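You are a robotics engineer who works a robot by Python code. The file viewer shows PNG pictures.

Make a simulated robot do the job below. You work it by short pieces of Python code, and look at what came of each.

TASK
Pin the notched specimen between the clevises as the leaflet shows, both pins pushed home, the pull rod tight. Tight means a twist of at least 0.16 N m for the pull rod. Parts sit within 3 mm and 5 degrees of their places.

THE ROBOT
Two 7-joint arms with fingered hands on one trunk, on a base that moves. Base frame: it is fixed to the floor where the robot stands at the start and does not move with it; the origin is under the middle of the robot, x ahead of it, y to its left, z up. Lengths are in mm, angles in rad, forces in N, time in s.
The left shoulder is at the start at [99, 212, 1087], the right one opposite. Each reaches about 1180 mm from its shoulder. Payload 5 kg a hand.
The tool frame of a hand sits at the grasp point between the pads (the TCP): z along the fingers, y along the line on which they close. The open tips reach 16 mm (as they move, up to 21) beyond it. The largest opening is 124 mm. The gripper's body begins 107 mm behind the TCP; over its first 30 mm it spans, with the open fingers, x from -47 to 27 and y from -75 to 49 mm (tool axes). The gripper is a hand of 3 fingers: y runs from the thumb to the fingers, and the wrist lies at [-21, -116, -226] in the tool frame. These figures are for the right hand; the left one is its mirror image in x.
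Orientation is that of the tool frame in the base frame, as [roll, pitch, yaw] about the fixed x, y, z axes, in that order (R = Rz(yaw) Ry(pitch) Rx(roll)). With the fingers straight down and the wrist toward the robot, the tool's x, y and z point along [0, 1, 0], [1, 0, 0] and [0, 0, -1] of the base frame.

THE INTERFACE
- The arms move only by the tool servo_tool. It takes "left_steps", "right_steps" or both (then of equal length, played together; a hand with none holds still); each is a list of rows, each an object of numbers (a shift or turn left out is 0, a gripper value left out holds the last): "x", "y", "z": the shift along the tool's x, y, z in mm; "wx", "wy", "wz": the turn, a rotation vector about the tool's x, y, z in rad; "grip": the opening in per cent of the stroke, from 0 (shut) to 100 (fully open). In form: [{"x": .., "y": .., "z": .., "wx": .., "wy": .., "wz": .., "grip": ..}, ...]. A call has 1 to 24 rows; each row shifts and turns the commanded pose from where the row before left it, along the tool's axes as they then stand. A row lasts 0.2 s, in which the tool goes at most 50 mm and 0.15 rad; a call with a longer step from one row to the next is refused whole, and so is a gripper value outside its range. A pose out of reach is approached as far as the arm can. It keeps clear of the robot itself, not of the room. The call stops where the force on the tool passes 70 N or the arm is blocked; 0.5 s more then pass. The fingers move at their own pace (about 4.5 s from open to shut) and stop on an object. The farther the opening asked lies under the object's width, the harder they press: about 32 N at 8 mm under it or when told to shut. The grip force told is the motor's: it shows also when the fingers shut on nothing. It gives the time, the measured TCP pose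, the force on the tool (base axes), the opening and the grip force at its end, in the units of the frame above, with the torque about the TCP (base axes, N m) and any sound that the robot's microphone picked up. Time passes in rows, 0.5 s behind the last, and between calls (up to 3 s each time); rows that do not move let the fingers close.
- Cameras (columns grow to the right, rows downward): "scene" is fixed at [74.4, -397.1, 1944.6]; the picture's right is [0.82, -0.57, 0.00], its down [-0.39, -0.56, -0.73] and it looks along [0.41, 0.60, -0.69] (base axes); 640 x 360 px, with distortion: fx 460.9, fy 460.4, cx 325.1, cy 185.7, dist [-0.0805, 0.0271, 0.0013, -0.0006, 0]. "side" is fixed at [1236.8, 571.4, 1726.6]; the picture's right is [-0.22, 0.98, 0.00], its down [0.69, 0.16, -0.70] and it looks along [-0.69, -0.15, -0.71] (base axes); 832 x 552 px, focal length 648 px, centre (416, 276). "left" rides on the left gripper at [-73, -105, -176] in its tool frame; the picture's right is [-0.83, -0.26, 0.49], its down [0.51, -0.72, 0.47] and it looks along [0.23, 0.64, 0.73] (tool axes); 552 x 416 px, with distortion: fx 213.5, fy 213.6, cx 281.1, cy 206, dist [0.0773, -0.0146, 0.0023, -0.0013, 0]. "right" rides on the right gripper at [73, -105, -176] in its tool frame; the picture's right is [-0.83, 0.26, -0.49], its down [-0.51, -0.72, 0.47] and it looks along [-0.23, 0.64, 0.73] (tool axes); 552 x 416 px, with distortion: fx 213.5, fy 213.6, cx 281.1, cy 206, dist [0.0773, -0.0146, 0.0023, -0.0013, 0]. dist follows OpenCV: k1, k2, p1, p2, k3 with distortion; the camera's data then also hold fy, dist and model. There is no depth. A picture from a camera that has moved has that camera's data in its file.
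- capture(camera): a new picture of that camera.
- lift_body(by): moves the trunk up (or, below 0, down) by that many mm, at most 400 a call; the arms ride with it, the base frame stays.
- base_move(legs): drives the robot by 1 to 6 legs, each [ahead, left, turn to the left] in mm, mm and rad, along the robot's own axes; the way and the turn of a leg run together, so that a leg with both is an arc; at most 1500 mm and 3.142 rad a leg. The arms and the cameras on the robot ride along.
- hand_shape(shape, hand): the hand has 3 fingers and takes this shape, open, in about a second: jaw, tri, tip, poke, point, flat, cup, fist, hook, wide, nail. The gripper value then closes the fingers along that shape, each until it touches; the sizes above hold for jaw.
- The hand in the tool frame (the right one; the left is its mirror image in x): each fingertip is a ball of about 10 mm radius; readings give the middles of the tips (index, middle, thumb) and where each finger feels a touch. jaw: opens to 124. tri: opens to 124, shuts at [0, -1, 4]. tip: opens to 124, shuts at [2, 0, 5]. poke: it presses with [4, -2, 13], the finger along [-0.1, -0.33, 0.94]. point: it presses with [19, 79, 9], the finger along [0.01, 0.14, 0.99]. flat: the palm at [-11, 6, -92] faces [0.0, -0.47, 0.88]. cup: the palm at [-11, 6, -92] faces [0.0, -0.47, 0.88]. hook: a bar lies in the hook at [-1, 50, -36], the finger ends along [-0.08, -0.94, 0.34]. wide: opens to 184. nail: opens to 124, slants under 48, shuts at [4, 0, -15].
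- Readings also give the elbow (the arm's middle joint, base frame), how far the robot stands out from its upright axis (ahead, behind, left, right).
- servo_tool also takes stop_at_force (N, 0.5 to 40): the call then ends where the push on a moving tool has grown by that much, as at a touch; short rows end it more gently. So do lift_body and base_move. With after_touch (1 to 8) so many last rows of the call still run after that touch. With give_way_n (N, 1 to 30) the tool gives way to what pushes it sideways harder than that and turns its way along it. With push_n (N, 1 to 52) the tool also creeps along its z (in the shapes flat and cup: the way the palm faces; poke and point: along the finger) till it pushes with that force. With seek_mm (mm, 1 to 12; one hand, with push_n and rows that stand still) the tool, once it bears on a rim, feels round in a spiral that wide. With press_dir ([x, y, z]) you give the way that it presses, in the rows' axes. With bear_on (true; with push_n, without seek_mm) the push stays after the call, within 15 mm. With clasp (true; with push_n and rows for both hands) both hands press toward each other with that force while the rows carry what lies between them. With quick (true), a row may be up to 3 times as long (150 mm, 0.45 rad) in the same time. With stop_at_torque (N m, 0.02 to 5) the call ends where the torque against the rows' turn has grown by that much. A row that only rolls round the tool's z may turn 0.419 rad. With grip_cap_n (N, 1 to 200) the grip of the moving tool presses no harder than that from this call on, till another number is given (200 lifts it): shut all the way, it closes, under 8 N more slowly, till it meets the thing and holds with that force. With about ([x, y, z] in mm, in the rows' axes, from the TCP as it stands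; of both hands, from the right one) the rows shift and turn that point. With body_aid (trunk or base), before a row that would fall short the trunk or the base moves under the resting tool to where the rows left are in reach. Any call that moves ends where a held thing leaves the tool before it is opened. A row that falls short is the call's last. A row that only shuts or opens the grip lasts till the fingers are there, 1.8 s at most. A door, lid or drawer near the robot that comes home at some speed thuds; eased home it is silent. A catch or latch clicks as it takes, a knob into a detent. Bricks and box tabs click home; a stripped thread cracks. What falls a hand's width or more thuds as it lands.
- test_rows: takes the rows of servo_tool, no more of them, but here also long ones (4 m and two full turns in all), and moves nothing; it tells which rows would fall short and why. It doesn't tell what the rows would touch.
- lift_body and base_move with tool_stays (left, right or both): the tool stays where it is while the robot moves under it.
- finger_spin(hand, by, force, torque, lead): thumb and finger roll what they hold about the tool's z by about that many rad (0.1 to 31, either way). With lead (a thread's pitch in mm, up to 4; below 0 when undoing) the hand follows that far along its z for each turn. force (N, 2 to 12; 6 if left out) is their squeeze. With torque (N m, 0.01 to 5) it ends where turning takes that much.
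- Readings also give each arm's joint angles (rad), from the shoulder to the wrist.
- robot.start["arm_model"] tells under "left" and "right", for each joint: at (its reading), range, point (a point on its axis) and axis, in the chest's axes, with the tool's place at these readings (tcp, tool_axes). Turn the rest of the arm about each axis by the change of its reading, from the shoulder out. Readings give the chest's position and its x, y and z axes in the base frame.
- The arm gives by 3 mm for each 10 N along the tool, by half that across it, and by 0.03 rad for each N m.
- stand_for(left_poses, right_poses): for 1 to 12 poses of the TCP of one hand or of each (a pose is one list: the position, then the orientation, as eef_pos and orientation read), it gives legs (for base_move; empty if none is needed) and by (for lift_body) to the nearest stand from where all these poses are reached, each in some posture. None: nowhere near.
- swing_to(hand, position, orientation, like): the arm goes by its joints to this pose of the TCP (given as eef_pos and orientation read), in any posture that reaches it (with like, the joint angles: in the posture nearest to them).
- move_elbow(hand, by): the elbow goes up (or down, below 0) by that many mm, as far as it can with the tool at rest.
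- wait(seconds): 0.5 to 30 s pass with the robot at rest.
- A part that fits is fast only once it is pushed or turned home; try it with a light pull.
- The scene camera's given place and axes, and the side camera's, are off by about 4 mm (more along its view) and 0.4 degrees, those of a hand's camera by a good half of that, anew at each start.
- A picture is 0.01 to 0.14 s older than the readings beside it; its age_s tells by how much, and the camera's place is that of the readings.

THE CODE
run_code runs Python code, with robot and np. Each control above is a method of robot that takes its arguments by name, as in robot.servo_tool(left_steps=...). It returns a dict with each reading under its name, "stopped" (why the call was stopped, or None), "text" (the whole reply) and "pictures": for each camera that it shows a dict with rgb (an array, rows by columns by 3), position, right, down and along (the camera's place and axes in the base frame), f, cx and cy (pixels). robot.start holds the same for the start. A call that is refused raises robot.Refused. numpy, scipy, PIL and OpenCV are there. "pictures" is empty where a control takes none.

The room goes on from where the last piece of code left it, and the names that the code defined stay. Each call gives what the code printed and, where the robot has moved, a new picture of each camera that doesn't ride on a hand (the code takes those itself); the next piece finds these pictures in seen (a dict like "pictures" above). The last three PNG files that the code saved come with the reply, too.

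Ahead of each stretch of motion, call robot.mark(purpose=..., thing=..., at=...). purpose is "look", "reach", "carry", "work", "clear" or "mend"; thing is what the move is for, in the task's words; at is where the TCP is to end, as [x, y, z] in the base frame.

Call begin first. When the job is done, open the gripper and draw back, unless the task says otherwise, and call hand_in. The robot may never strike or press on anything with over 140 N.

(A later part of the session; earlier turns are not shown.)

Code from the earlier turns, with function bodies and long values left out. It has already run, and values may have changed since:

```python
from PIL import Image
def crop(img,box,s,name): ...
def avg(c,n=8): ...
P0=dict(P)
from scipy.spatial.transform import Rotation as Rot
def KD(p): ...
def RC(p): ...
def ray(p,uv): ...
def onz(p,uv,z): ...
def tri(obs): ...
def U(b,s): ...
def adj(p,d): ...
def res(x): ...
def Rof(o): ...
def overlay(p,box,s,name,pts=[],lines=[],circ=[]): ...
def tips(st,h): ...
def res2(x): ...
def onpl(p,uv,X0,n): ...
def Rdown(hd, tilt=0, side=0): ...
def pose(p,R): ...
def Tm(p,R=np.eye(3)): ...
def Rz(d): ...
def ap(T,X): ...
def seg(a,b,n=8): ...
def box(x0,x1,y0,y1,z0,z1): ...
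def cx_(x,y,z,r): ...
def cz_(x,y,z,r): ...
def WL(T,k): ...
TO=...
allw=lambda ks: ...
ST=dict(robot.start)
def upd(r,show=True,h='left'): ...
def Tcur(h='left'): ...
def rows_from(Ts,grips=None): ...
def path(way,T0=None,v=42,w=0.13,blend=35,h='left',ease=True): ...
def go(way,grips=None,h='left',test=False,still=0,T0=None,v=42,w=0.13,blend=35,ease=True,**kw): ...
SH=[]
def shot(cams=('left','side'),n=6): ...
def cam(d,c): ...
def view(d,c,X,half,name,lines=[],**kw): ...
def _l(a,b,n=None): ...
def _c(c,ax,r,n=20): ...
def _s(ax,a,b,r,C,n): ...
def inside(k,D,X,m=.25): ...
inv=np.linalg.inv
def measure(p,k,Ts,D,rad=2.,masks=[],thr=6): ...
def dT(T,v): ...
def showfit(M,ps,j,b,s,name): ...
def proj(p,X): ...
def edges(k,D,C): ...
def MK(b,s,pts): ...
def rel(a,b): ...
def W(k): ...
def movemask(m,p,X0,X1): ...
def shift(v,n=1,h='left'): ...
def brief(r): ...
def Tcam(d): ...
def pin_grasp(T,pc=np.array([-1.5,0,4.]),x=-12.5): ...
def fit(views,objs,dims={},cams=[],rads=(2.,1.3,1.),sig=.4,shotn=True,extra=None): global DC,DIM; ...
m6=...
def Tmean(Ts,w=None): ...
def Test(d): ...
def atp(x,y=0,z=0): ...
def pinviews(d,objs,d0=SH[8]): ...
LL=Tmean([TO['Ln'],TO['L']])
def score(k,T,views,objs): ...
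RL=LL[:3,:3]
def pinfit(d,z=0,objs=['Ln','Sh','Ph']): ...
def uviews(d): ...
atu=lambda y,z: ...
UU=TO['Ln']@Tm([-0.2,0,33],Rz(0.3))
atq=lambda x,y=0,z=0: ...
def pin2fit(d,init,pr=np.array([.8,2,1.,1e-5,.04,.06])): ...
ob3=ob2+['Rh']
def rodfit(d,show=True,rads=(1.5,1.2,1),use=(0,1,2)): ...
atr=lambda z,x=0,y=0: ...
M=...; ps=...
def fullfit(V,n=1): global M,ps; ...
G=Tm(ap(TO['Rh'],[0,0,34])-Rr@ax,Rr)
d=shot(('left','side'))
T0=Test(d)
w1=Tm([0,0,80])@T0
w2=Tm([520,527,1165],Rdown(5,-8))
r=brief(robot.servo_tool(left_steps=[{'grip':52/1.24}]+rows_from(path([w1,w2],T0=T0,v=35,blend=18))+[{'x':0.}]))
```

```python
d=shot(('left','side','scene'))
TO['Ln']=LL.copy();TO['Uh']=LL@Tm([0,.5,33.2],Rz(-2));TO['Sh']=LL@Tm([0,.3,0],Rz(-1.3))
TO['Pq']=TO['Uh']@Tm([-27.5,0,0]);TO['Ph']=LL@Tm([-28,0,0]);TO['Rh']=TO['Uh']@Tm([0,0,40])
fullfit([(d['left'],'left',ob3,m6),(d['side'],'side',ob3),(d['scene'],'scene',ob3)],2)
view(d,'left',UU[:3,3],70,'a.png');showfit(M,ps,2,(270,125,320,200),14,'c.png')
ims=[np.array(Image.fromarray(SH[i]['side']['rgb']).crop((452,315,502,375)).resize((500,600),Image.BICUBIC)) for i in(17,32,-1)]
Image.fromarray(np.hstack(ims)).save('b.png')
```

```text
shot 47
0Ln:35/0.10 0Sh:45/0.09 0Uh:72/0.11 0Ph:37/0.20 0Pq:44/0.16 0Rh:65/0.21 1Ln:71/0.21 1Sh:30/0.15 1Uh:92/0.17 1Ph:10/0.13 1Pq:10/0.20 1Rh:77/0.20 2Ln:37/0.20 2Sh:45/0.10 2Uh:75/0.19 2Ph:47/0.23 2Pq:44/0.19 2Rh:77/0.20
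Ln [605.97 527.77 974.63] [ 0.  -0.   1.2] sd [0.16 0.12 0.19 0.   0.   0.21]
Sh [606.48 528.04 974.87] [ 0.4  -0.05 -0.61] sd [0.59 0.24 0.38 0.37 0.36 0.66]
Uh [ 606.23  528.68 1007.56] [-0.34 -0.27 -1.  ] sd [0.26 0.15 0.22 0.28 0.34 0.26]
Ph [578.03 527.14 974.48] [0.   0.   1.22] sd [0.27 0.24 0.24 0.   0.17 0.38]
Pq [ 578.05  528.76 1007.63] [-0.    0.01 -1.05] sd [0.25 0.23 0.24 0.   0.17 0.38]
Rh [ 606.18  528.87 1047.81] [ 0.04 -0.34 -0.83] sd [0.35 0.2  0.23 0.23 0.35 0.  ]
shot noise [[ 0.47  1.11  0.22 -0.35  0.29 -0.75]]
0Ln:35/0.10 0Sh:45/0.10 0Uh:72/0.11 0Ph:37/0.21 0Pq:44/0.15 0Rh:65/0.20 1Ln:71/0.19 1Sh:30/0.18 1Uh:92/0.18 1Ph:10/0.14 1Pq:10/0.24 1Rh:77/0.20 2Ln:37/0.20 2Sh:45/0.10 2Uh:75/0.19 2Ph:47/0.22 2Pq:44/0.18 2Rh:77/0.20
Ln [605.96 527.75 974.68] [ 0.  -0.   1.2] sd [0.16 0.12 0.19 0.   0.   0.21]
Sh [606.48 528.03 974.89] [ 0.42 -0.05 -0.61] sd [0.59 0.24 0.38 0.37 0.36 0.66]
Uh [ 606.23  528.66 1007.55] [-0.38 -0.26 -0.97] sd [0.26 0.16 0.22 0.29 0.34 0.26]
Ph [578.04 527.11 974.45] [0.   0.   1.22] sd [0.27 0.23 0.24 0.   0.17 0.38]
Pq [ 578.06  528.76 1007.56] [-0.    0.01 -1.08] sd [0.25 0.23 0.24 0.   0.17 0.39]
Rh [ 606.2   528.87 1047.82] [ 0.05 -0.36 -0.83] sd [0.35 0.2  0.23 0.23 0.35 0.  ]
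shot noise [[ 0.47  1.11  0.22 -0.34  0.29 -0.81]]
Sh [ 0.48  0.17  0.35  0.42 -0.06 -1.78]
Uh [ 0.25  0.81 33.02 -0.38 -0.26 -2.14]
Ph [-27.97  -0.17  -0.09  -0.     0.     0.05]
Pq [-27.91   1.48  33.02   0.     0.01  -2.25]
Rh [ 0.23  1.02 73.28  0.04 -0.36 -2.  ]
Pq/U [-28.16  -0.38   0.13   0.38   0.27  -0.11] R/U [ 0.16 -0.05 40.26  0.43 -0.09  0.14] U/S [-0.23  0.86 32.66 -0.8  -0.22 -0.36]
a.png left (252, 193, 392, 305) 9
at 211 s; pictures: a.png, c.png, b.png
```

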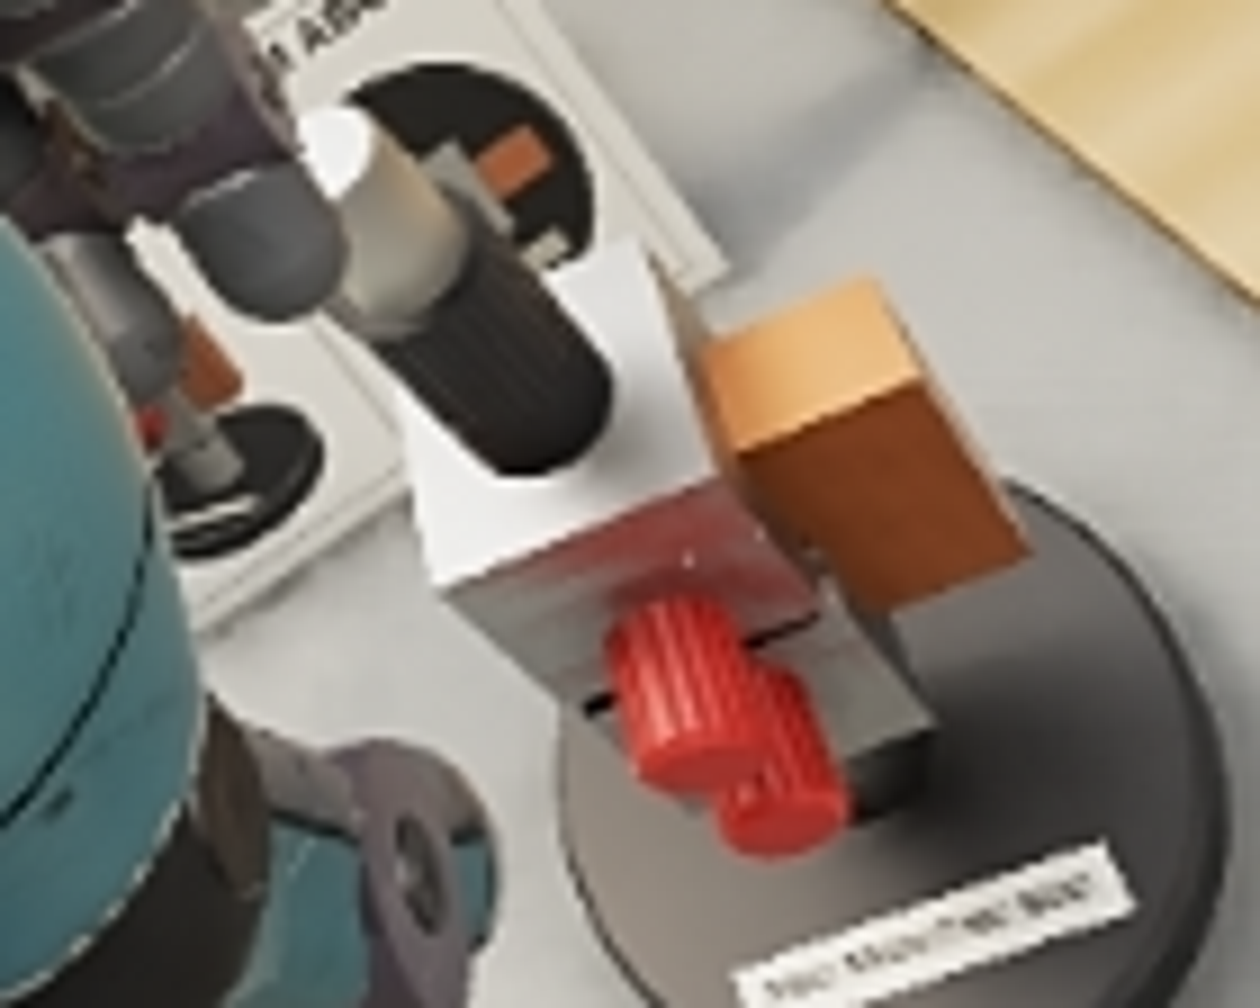

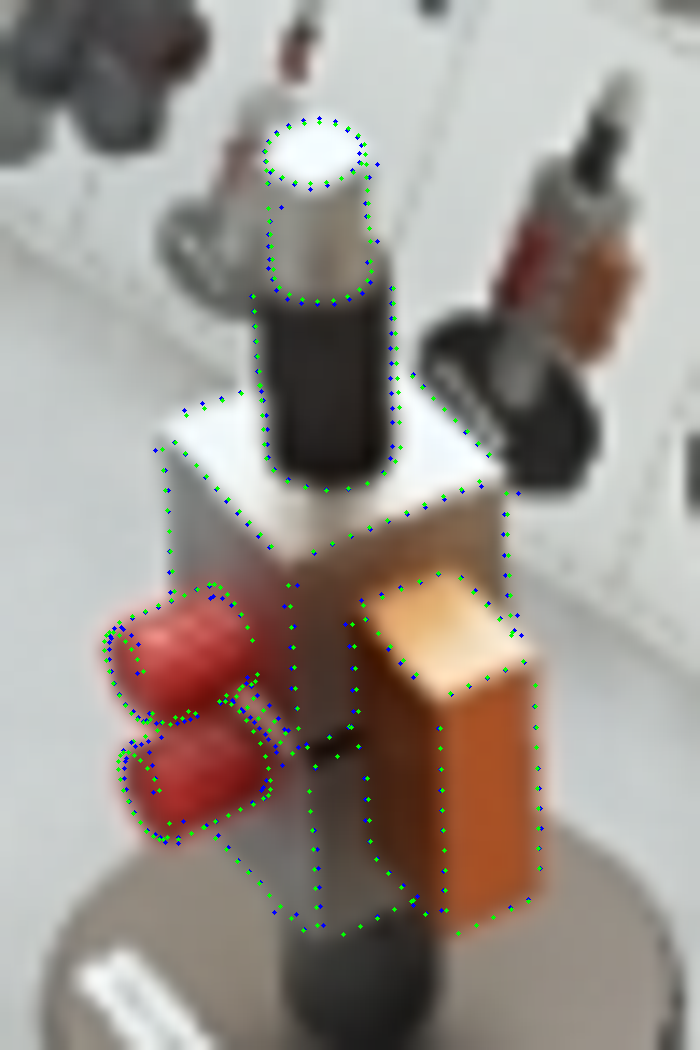

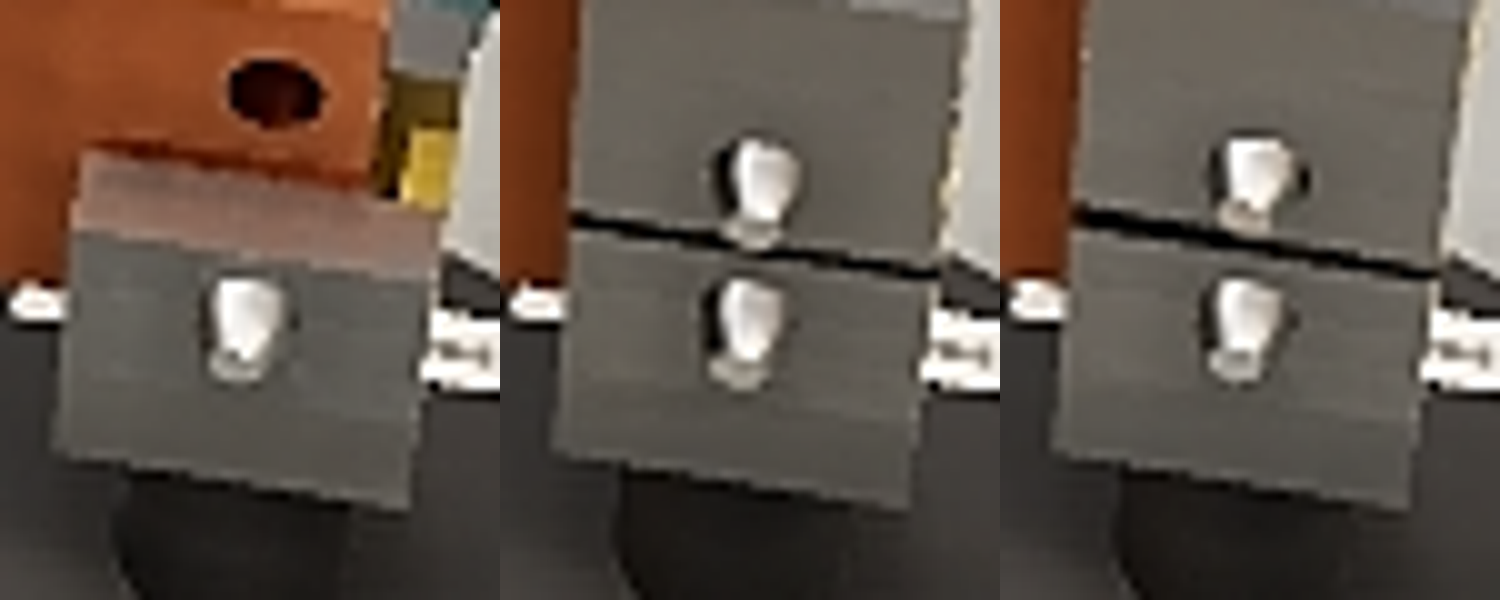

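```python
T0=Test(d)
Rp=Rot.from_euler('y',-35,degrees=True).as_matrix()@Rdown(-60);print(Rp[:,2])
mt=np.array([15.8,71.5,5.])
def poke(k,gap): return Tm(ap(TO[k],[-25.4-9-gap,1,-1.5])-Rp@mt,Rp)
way=[Tm([-12,0,75])@poke('Ph',20),poke('Ph',24),poke('Ph',8)]
go(way+[poke('Ph',-4),poke('Pq',8),poke('Pq',-4)],T0=T0,test=True)
robot.mark(purpose='reach',thing='first pin',at=poke('Ph',0)[:3,3].tolist())
go(way,{0:124},T0=T0,v=30,w=0.1,blend=20,still=1,grip_cap_n=200)
d=shot(('left','side','scene'));print(ap(inv(TO['Ph'])@Test(d),ST['left_fingertips']))
view(d,'left',ap(TO['Ph'],[-25,0,10]),70,'a.png');view(d,'scene',ap(TO['Ph'],[-25,0,10]),40,'b.png')
```

```text
[ 0.57  0.   -0.82]
15 every row is in reach
left fingertips at the last pose, as now bent (base frame): [[515.0, 550.0, 984.0], [533.0, 561.0, 997.0], [491.0, 617.0, 970.0]]
clock: 214.5
left_eef_pos: [491.0, 581.7, 947.4]
left_orientation: [2.804, -0.522, 0.614]
left_wrist_force: [-0.5, -0.6, 0.2]
left_torque: [-0.01, -0.04, -0.04]
left_opening: 124.1
left_finger_force: 0.0
left_shape: jaw
left_fingertips: [[-9.5, 70.6, 3.8], [15.5, 72.5, 5.3], [0.2, -72.9, 1.3]]
left_joint angles: [0.518, 0.775, 1.033, 2.068, 1.724, -1.682, -1.121]
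left_elbow: [80.1, 569.1, 766.5]
left joints allow a turn about the tool's z of: [2.443, -1.745]
chest position: [82.6, -1.3, 1097.4]
shot 48
[[ -63.41  -10.06  -13.9 ]
 [ -43.84    0.37   -2.1 ]
 [-113.9   120.19  -48.22]]
a.png left (175, 153, 315, 265) 9
b.png scene (240, 147, 320, 211) 15
at 214 s; pictures: scene, side, a.png, b.png
```

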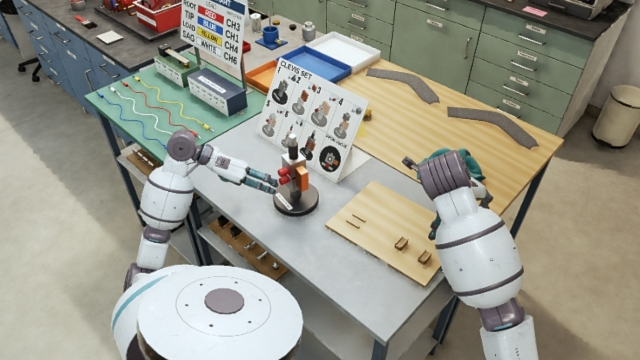

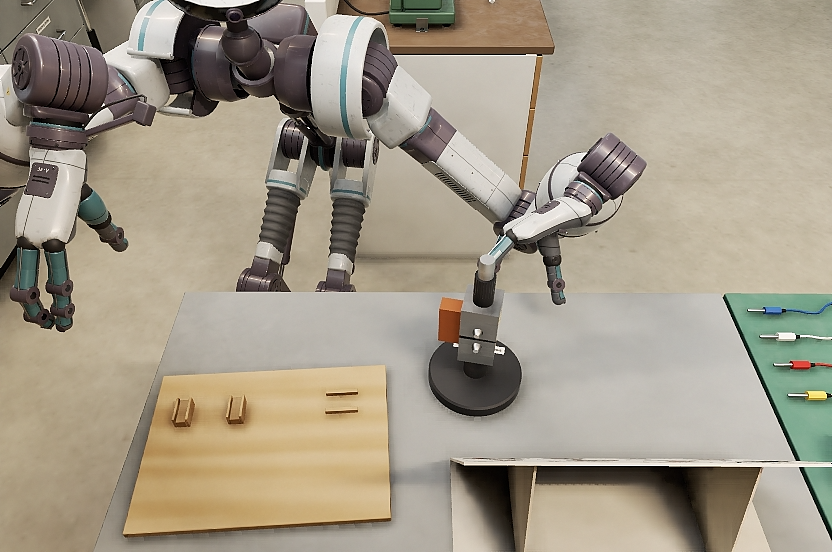

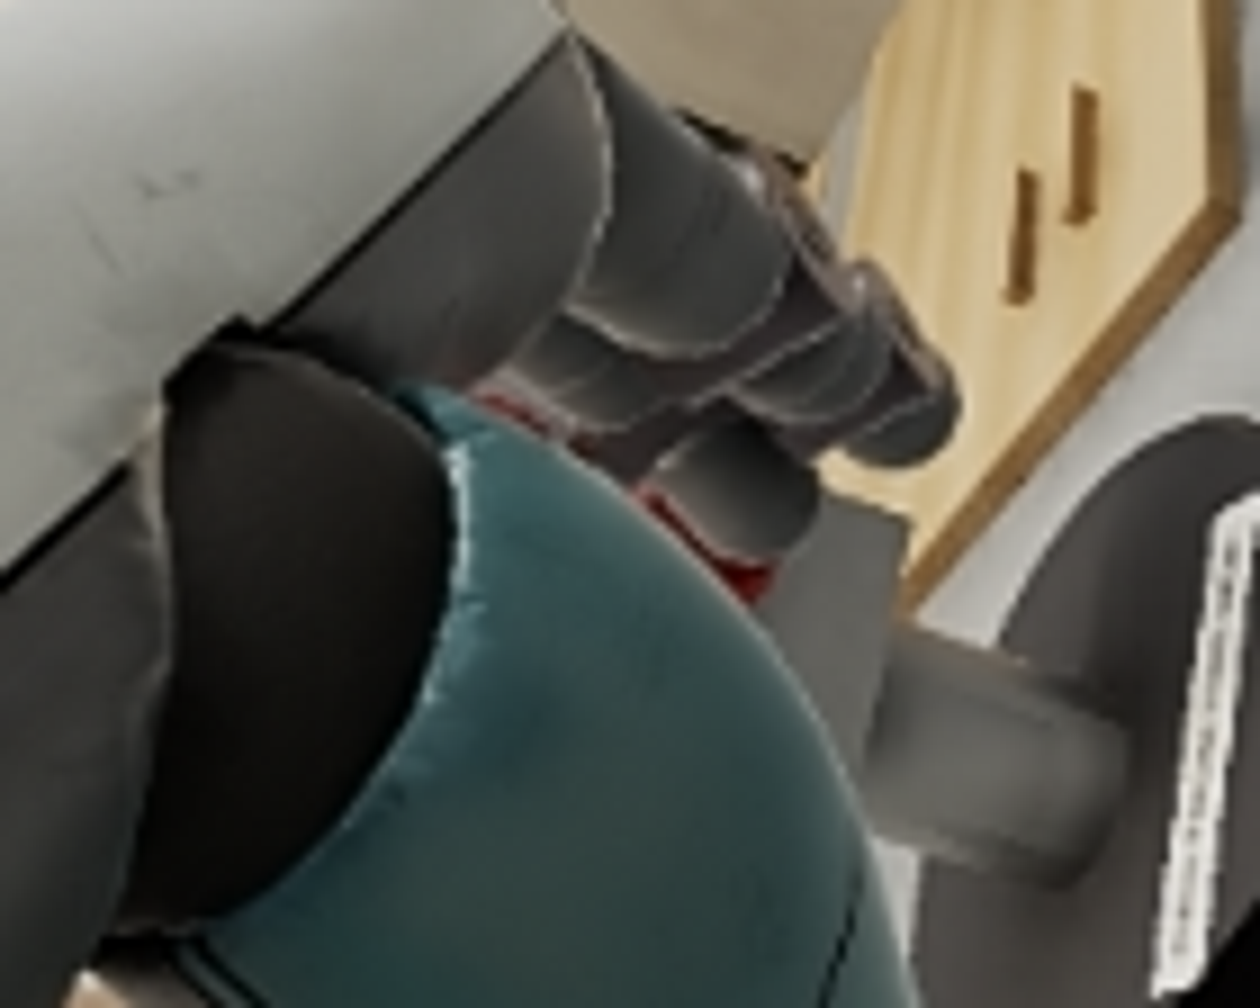

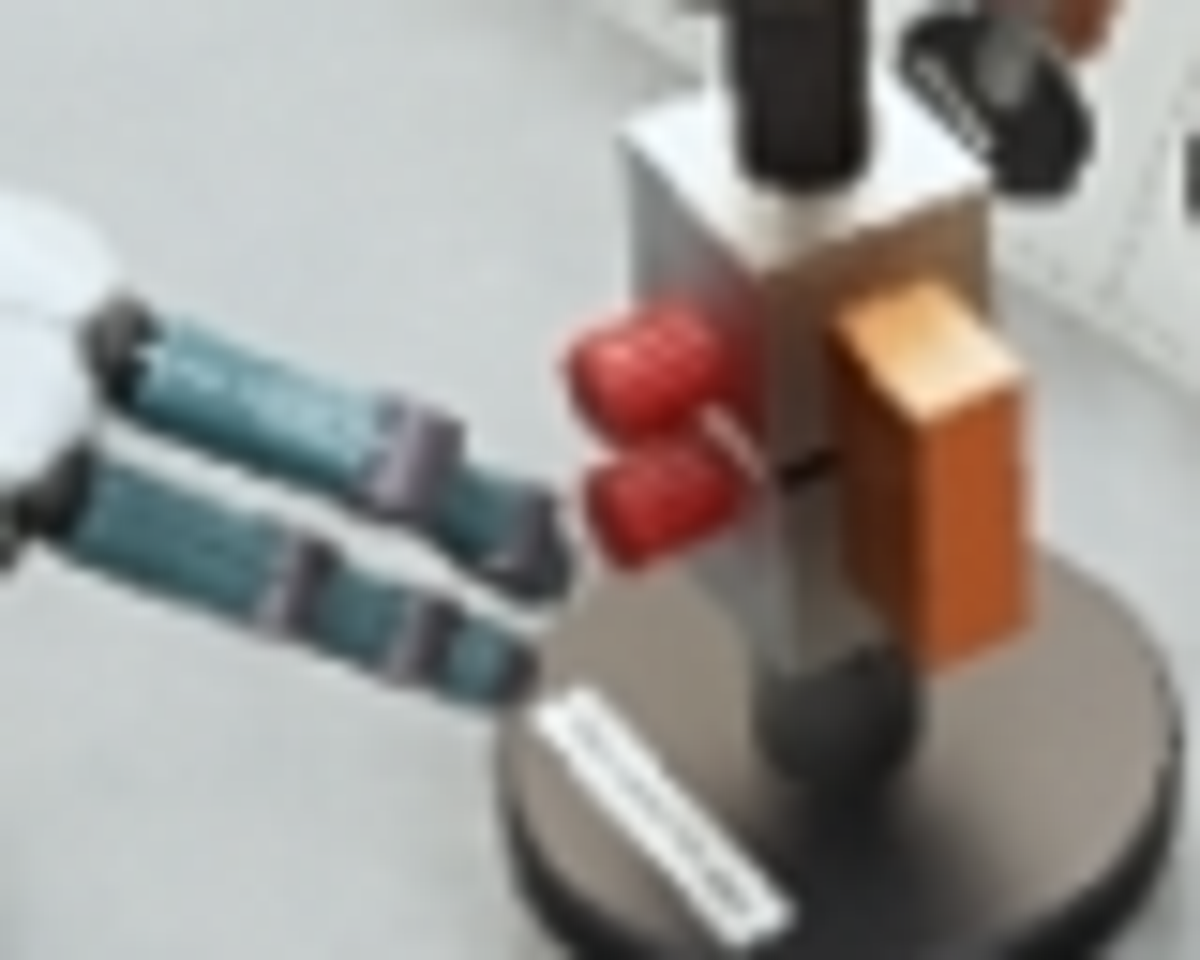

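```python
robot.mark(purpose='work',thing='first pin',at=poke('Ph',-1)[:3,3].tolist())
r=brief(robot.servo_tool(left_steps=shift(RL@[6,0,0],2)+shift(RL@[13,0,0],8),stop_at_force=6))
d=shot(('left','side'),n=2);print(ap(inv(TO['Ph'])@Test(d),ST['left_fingertips'][1]))
T0=Test(d)
robot.mark(purpose='work',thing='second pin',at=poke('Pq',-1)[:3,3].tolist())
r=brief(robot.servo_tool(left_steps=rows_from(path([Tm([-12,0,3])@T0,poke('Pq',9),poke('Pq',5)],T0=T0,v=18,blend=5))))
if not r['stopped']:
    r=brief(robot.servo_tool(left_steps=shift(RL@[16,0,0],10),stop_at_force=5))
d=shot(('left','side'),n=2);print(ap(inv(TO['Pq'])@Test(d),ST['left_fingertips'][1]))
ims=[np.array(Image.fromarray(SH[i]['side']['rgb']).crop((452,315,502,375)).resize((500,600),Image.BICUBIC)) for i in(32,47,-1)]
Image.fromarray(np.hstack(ims)).save('b.png')
```

```text
{'stopped': "stopped in row 7 (left hand): the force on the tool changed by as much as was asked; the commanded pose now lies on the row's line, as far along as the tool got", 'clock': 216.4, 'eef_pos': [500.3, 581.8, 952.3], 'wrist_force': [-6.4, 0.4, -0.5], 'torque': [0.01, -0.08, -0.33], 'opening': 123.7, 'finger_force': 0.0, 'touch': [None, [22.6, 73.5, 15.4], None]}
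["left joints allow a turn about the tool's z of: [2.443, -1.92]", "stopped in row 7 (left hand): the force on the tool changed by as much as was asked; the commanded pose now lies on the row's line, as far along as the tool got"]
shot 49
[-36.83   0.95   2.57]
{'stopped': None, 'clock': 217.7, 'eef_pos': [497.9, 583.6, 981.6], 'wrist_force': [-0.8, -0.3, -0.4], 'torque': [0.0, 0.0, -0.07], 'opening': 123.8, 'finger_force': 0.0, 'touch': [None, [21.3, 74.1, 16.1], None]}
["left joints allow a turn about the tool's z of: [2.443, -1.92]"]
{'stopped': "stopped in row 5 (left hand): the force on the tool changed by as much as was asked; the commanded pose now lies on the row's line, as far along as the tool got", 'clock': 219.2, 'eef_pos': [498.7, 583.8, 981.2], 'wrist_force': [-4.8, 0.2, -0.5], 'torque': [0.07, -0.07, -0.32], 'opening': 123.5, 'finger_force': 0.0, 'touch': [None, [20.7, 74.1, 14.7], None]}
["left joints allow a turn about the tool's z of: [2.443, -1.92]", "stopped in row 5 (left hand): the force on the tool changed by as much as was asked; the commanded pose now lies on the row's line, as far along as the tool got"]
shot 50
[-37.15   0.82  -3.43]
at 219 s; pictures: scene, side, b.png
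```

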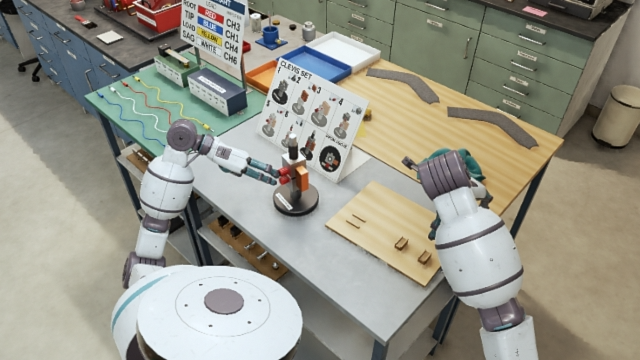

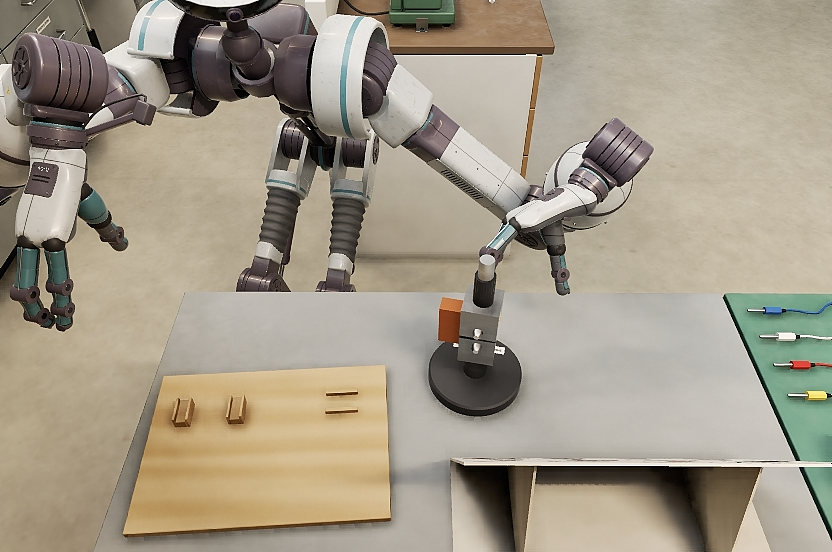

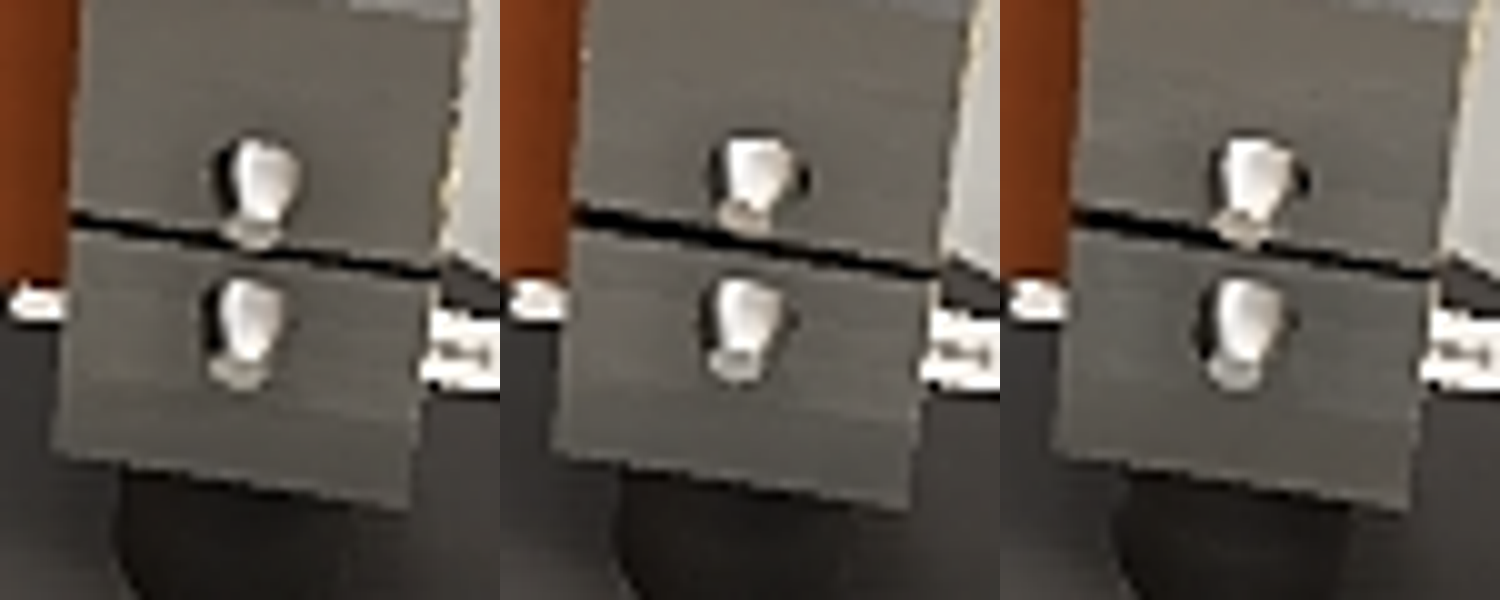

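```python
T0=Test(d);way=[Tm([-25,5,10])@T0,Tm([480,660,1130],Rot.from_euler('y',-20,degrees=True).as_matrix()@Rdown(-50))]
go(way,T0=T0,test=True)
robot.mark(purpose='clear',thing='second pin',at=way[-1][:3,3].tolist())
go(way,T0=T0,v=35,blend=12,still=1)
d=shot(('left','side','scene'))
TO['Ln']=LL.copy();TO['Pq']=TO['Uh']@Tm([-27,0,0]);TO['Ph']=LL@Tm([-27,0,0])
fullfit([(d['side'],'side',ob3),(d['scene'],'scene',ob3)],1)
view(d,'left',UU[:3,3],90,'a.png');view(d,'scene',UU[:3,3],50,'b.png')
df=np.abs(d['scene']['rgb'].astype(int)-P0['scene']['rgb']).max(2);Image.fromarray(np.clip(df*4,0,255).astype(np.uint8)).resize((1280,720)).save('c.png')
```

```text
7 every row is in reach
left fingertips at the last pose, as now bent (base frame): [[522.0, 601.0, 1138.0], [539.0, 616.0, 1144.0], [438.0, 716.0, 1111.0]]
clock: 221.2
left_eef_pos: [483.6, 659.5, 1131.0]
left_orientation: [2.918, -0.26, 0.741]
left_wrist_force: [-0.1, -0.7, 1.1]
left_torque: [-0.01, 0.02, 0.03]
left_opening: 123.9
left_finger_force: 0.2
left_shape: jaw
left_fingertips: [[-9.5, 70.6, 3.8], [14.4, 72.4, 3.9], [0.2, -72.9, 1.3]]
left_joint angles: [0.574, 1.25, 1.045, 1.735, 1.868, -1.798, -0.766]
left_elbow: [111.4, 677.8, 960.2]
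left joints allow a turn about the tool's z of: [0.698, -2.094]
chest position: [83.1, 0.3, 1097.3]
shot 51
0Ln:71/0.19 0Sh:30/0.15 0Uh:90/0.19 0Ph:10/0.19 0Pq:10/0.19 0Rh:78/0.19 1Ln:38/0.20 1Sh:45/0.10 1Uh:75/0.20 1Ph:35/0.10 1Pq:36/0.10 1Rh:79/0.11
Ln [605.96 527.67 974.6 ] [ 0.   -0.    1.24] sd [0.18 0.13 0.2  0.   0.   0.22]
Sh [606.87 528.22 974.91] [ 0.47 -0.23 -0.94] sd [0.93 0.42 0.58 0.62 0.49 1.02]
Uh [ 606.34  528.31 1007.44] [-1.01 -0.19 -0.64] sd [0.34 0.18 0.3  0.36 0.44 0.33]
Ph [579.87 527.1  974.59] [-0.   -0.02  1.29] sd [0.4  0.39 0.26 0.   0.17 0.49]
Pq [ 580.21  528.79 1007.56] [-0.38 -0.28 -1.13] sd [0.38 0.43 0.26 0.   0.17 0.49]
Rh [ 606.5   528.97 1047.51] [ 0.14 -0.46 -0.83] sd [0.42 0.23 0.28 0.26 0.39 0.  ]
Sh [ 0.88  0.36  0.37  0.46 -0.23 -2.11]
Uh [ 0.35  0.45 32.9  -1.01 -0.18 -1.81]
Ph [-26.14  -0.22   0.05   0.    -0.02   0.12]
Pq [-25.77   1.47  33.02  -0.38  -0.28  -2.3 ]
Rh [ 0.53  1.11 72.97  0.13 -0.46 -2.  ]
Pq/U [-26.14   0.19   0.21   0.63  -0.08  -0.5 ] R/U [ 0.29 -0.04 40.08  1.15 -0.26 -0.2 ] U/S [-0.4   0.34 32.53 -1.48  0.03  0.31]
a.png left (223, 130, 403, 274) 7
b.png scene (244, 127, 344, 207) 12
at 221 s; pictures: scene, side, a.png, b.png, c.png
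```

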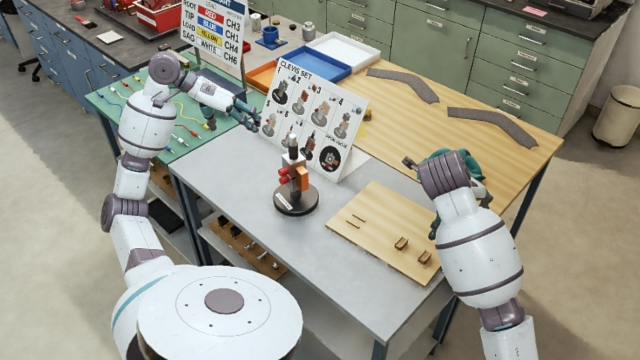

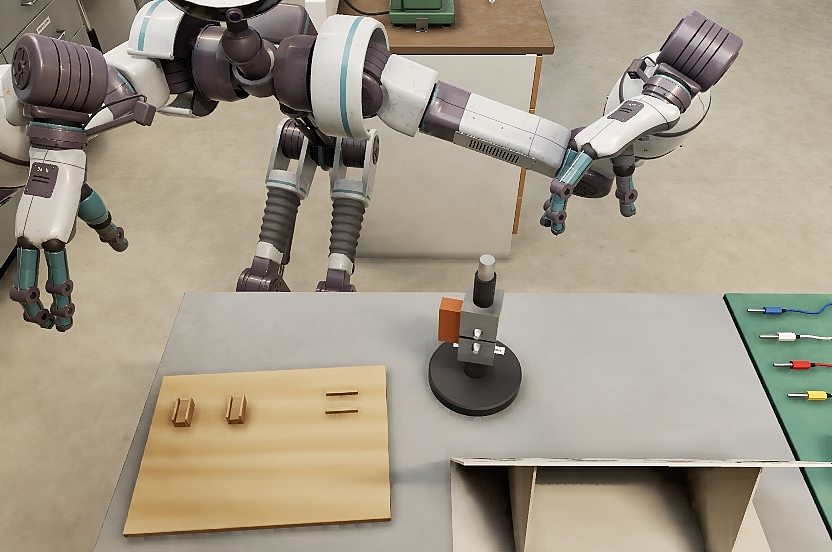

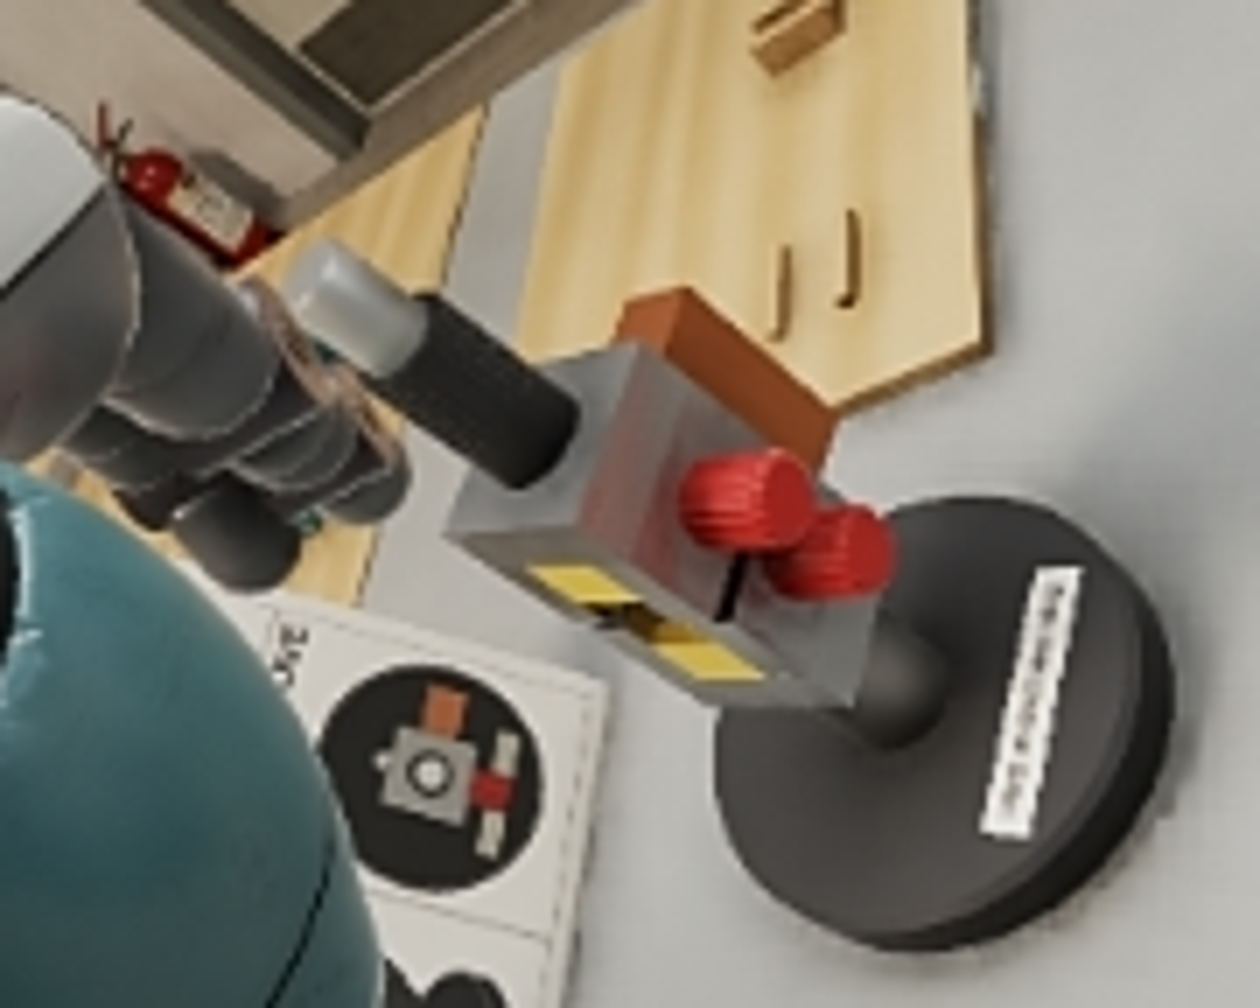

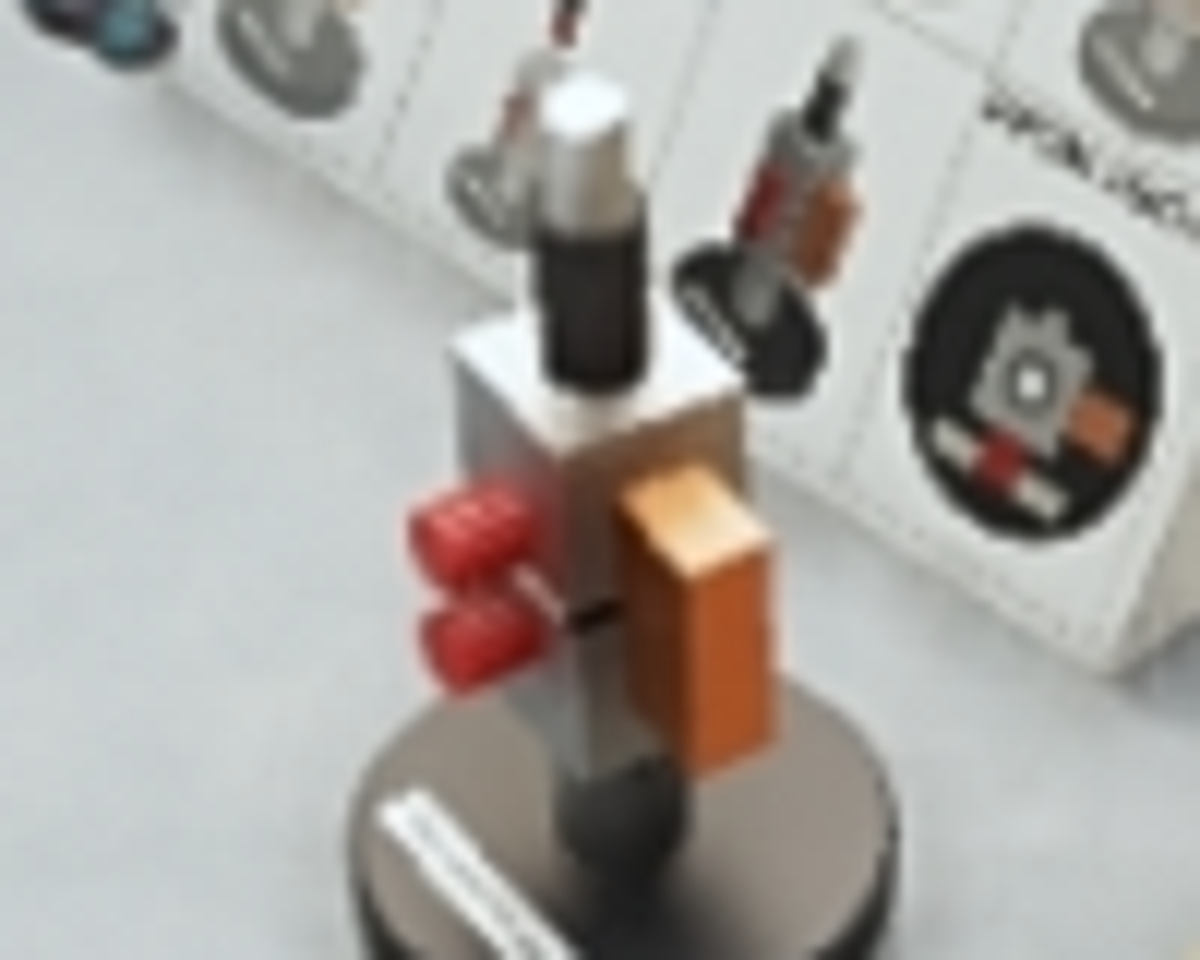

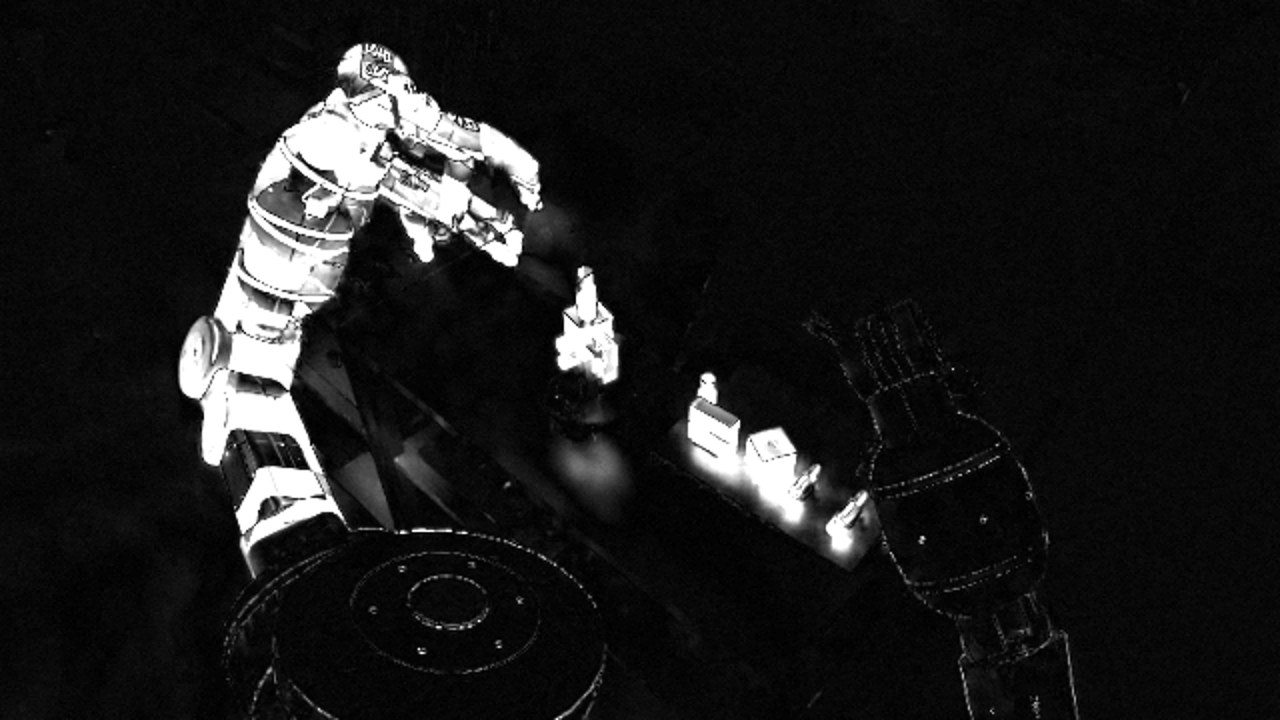

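Request:
hand_in()

```text
Handed in.
```

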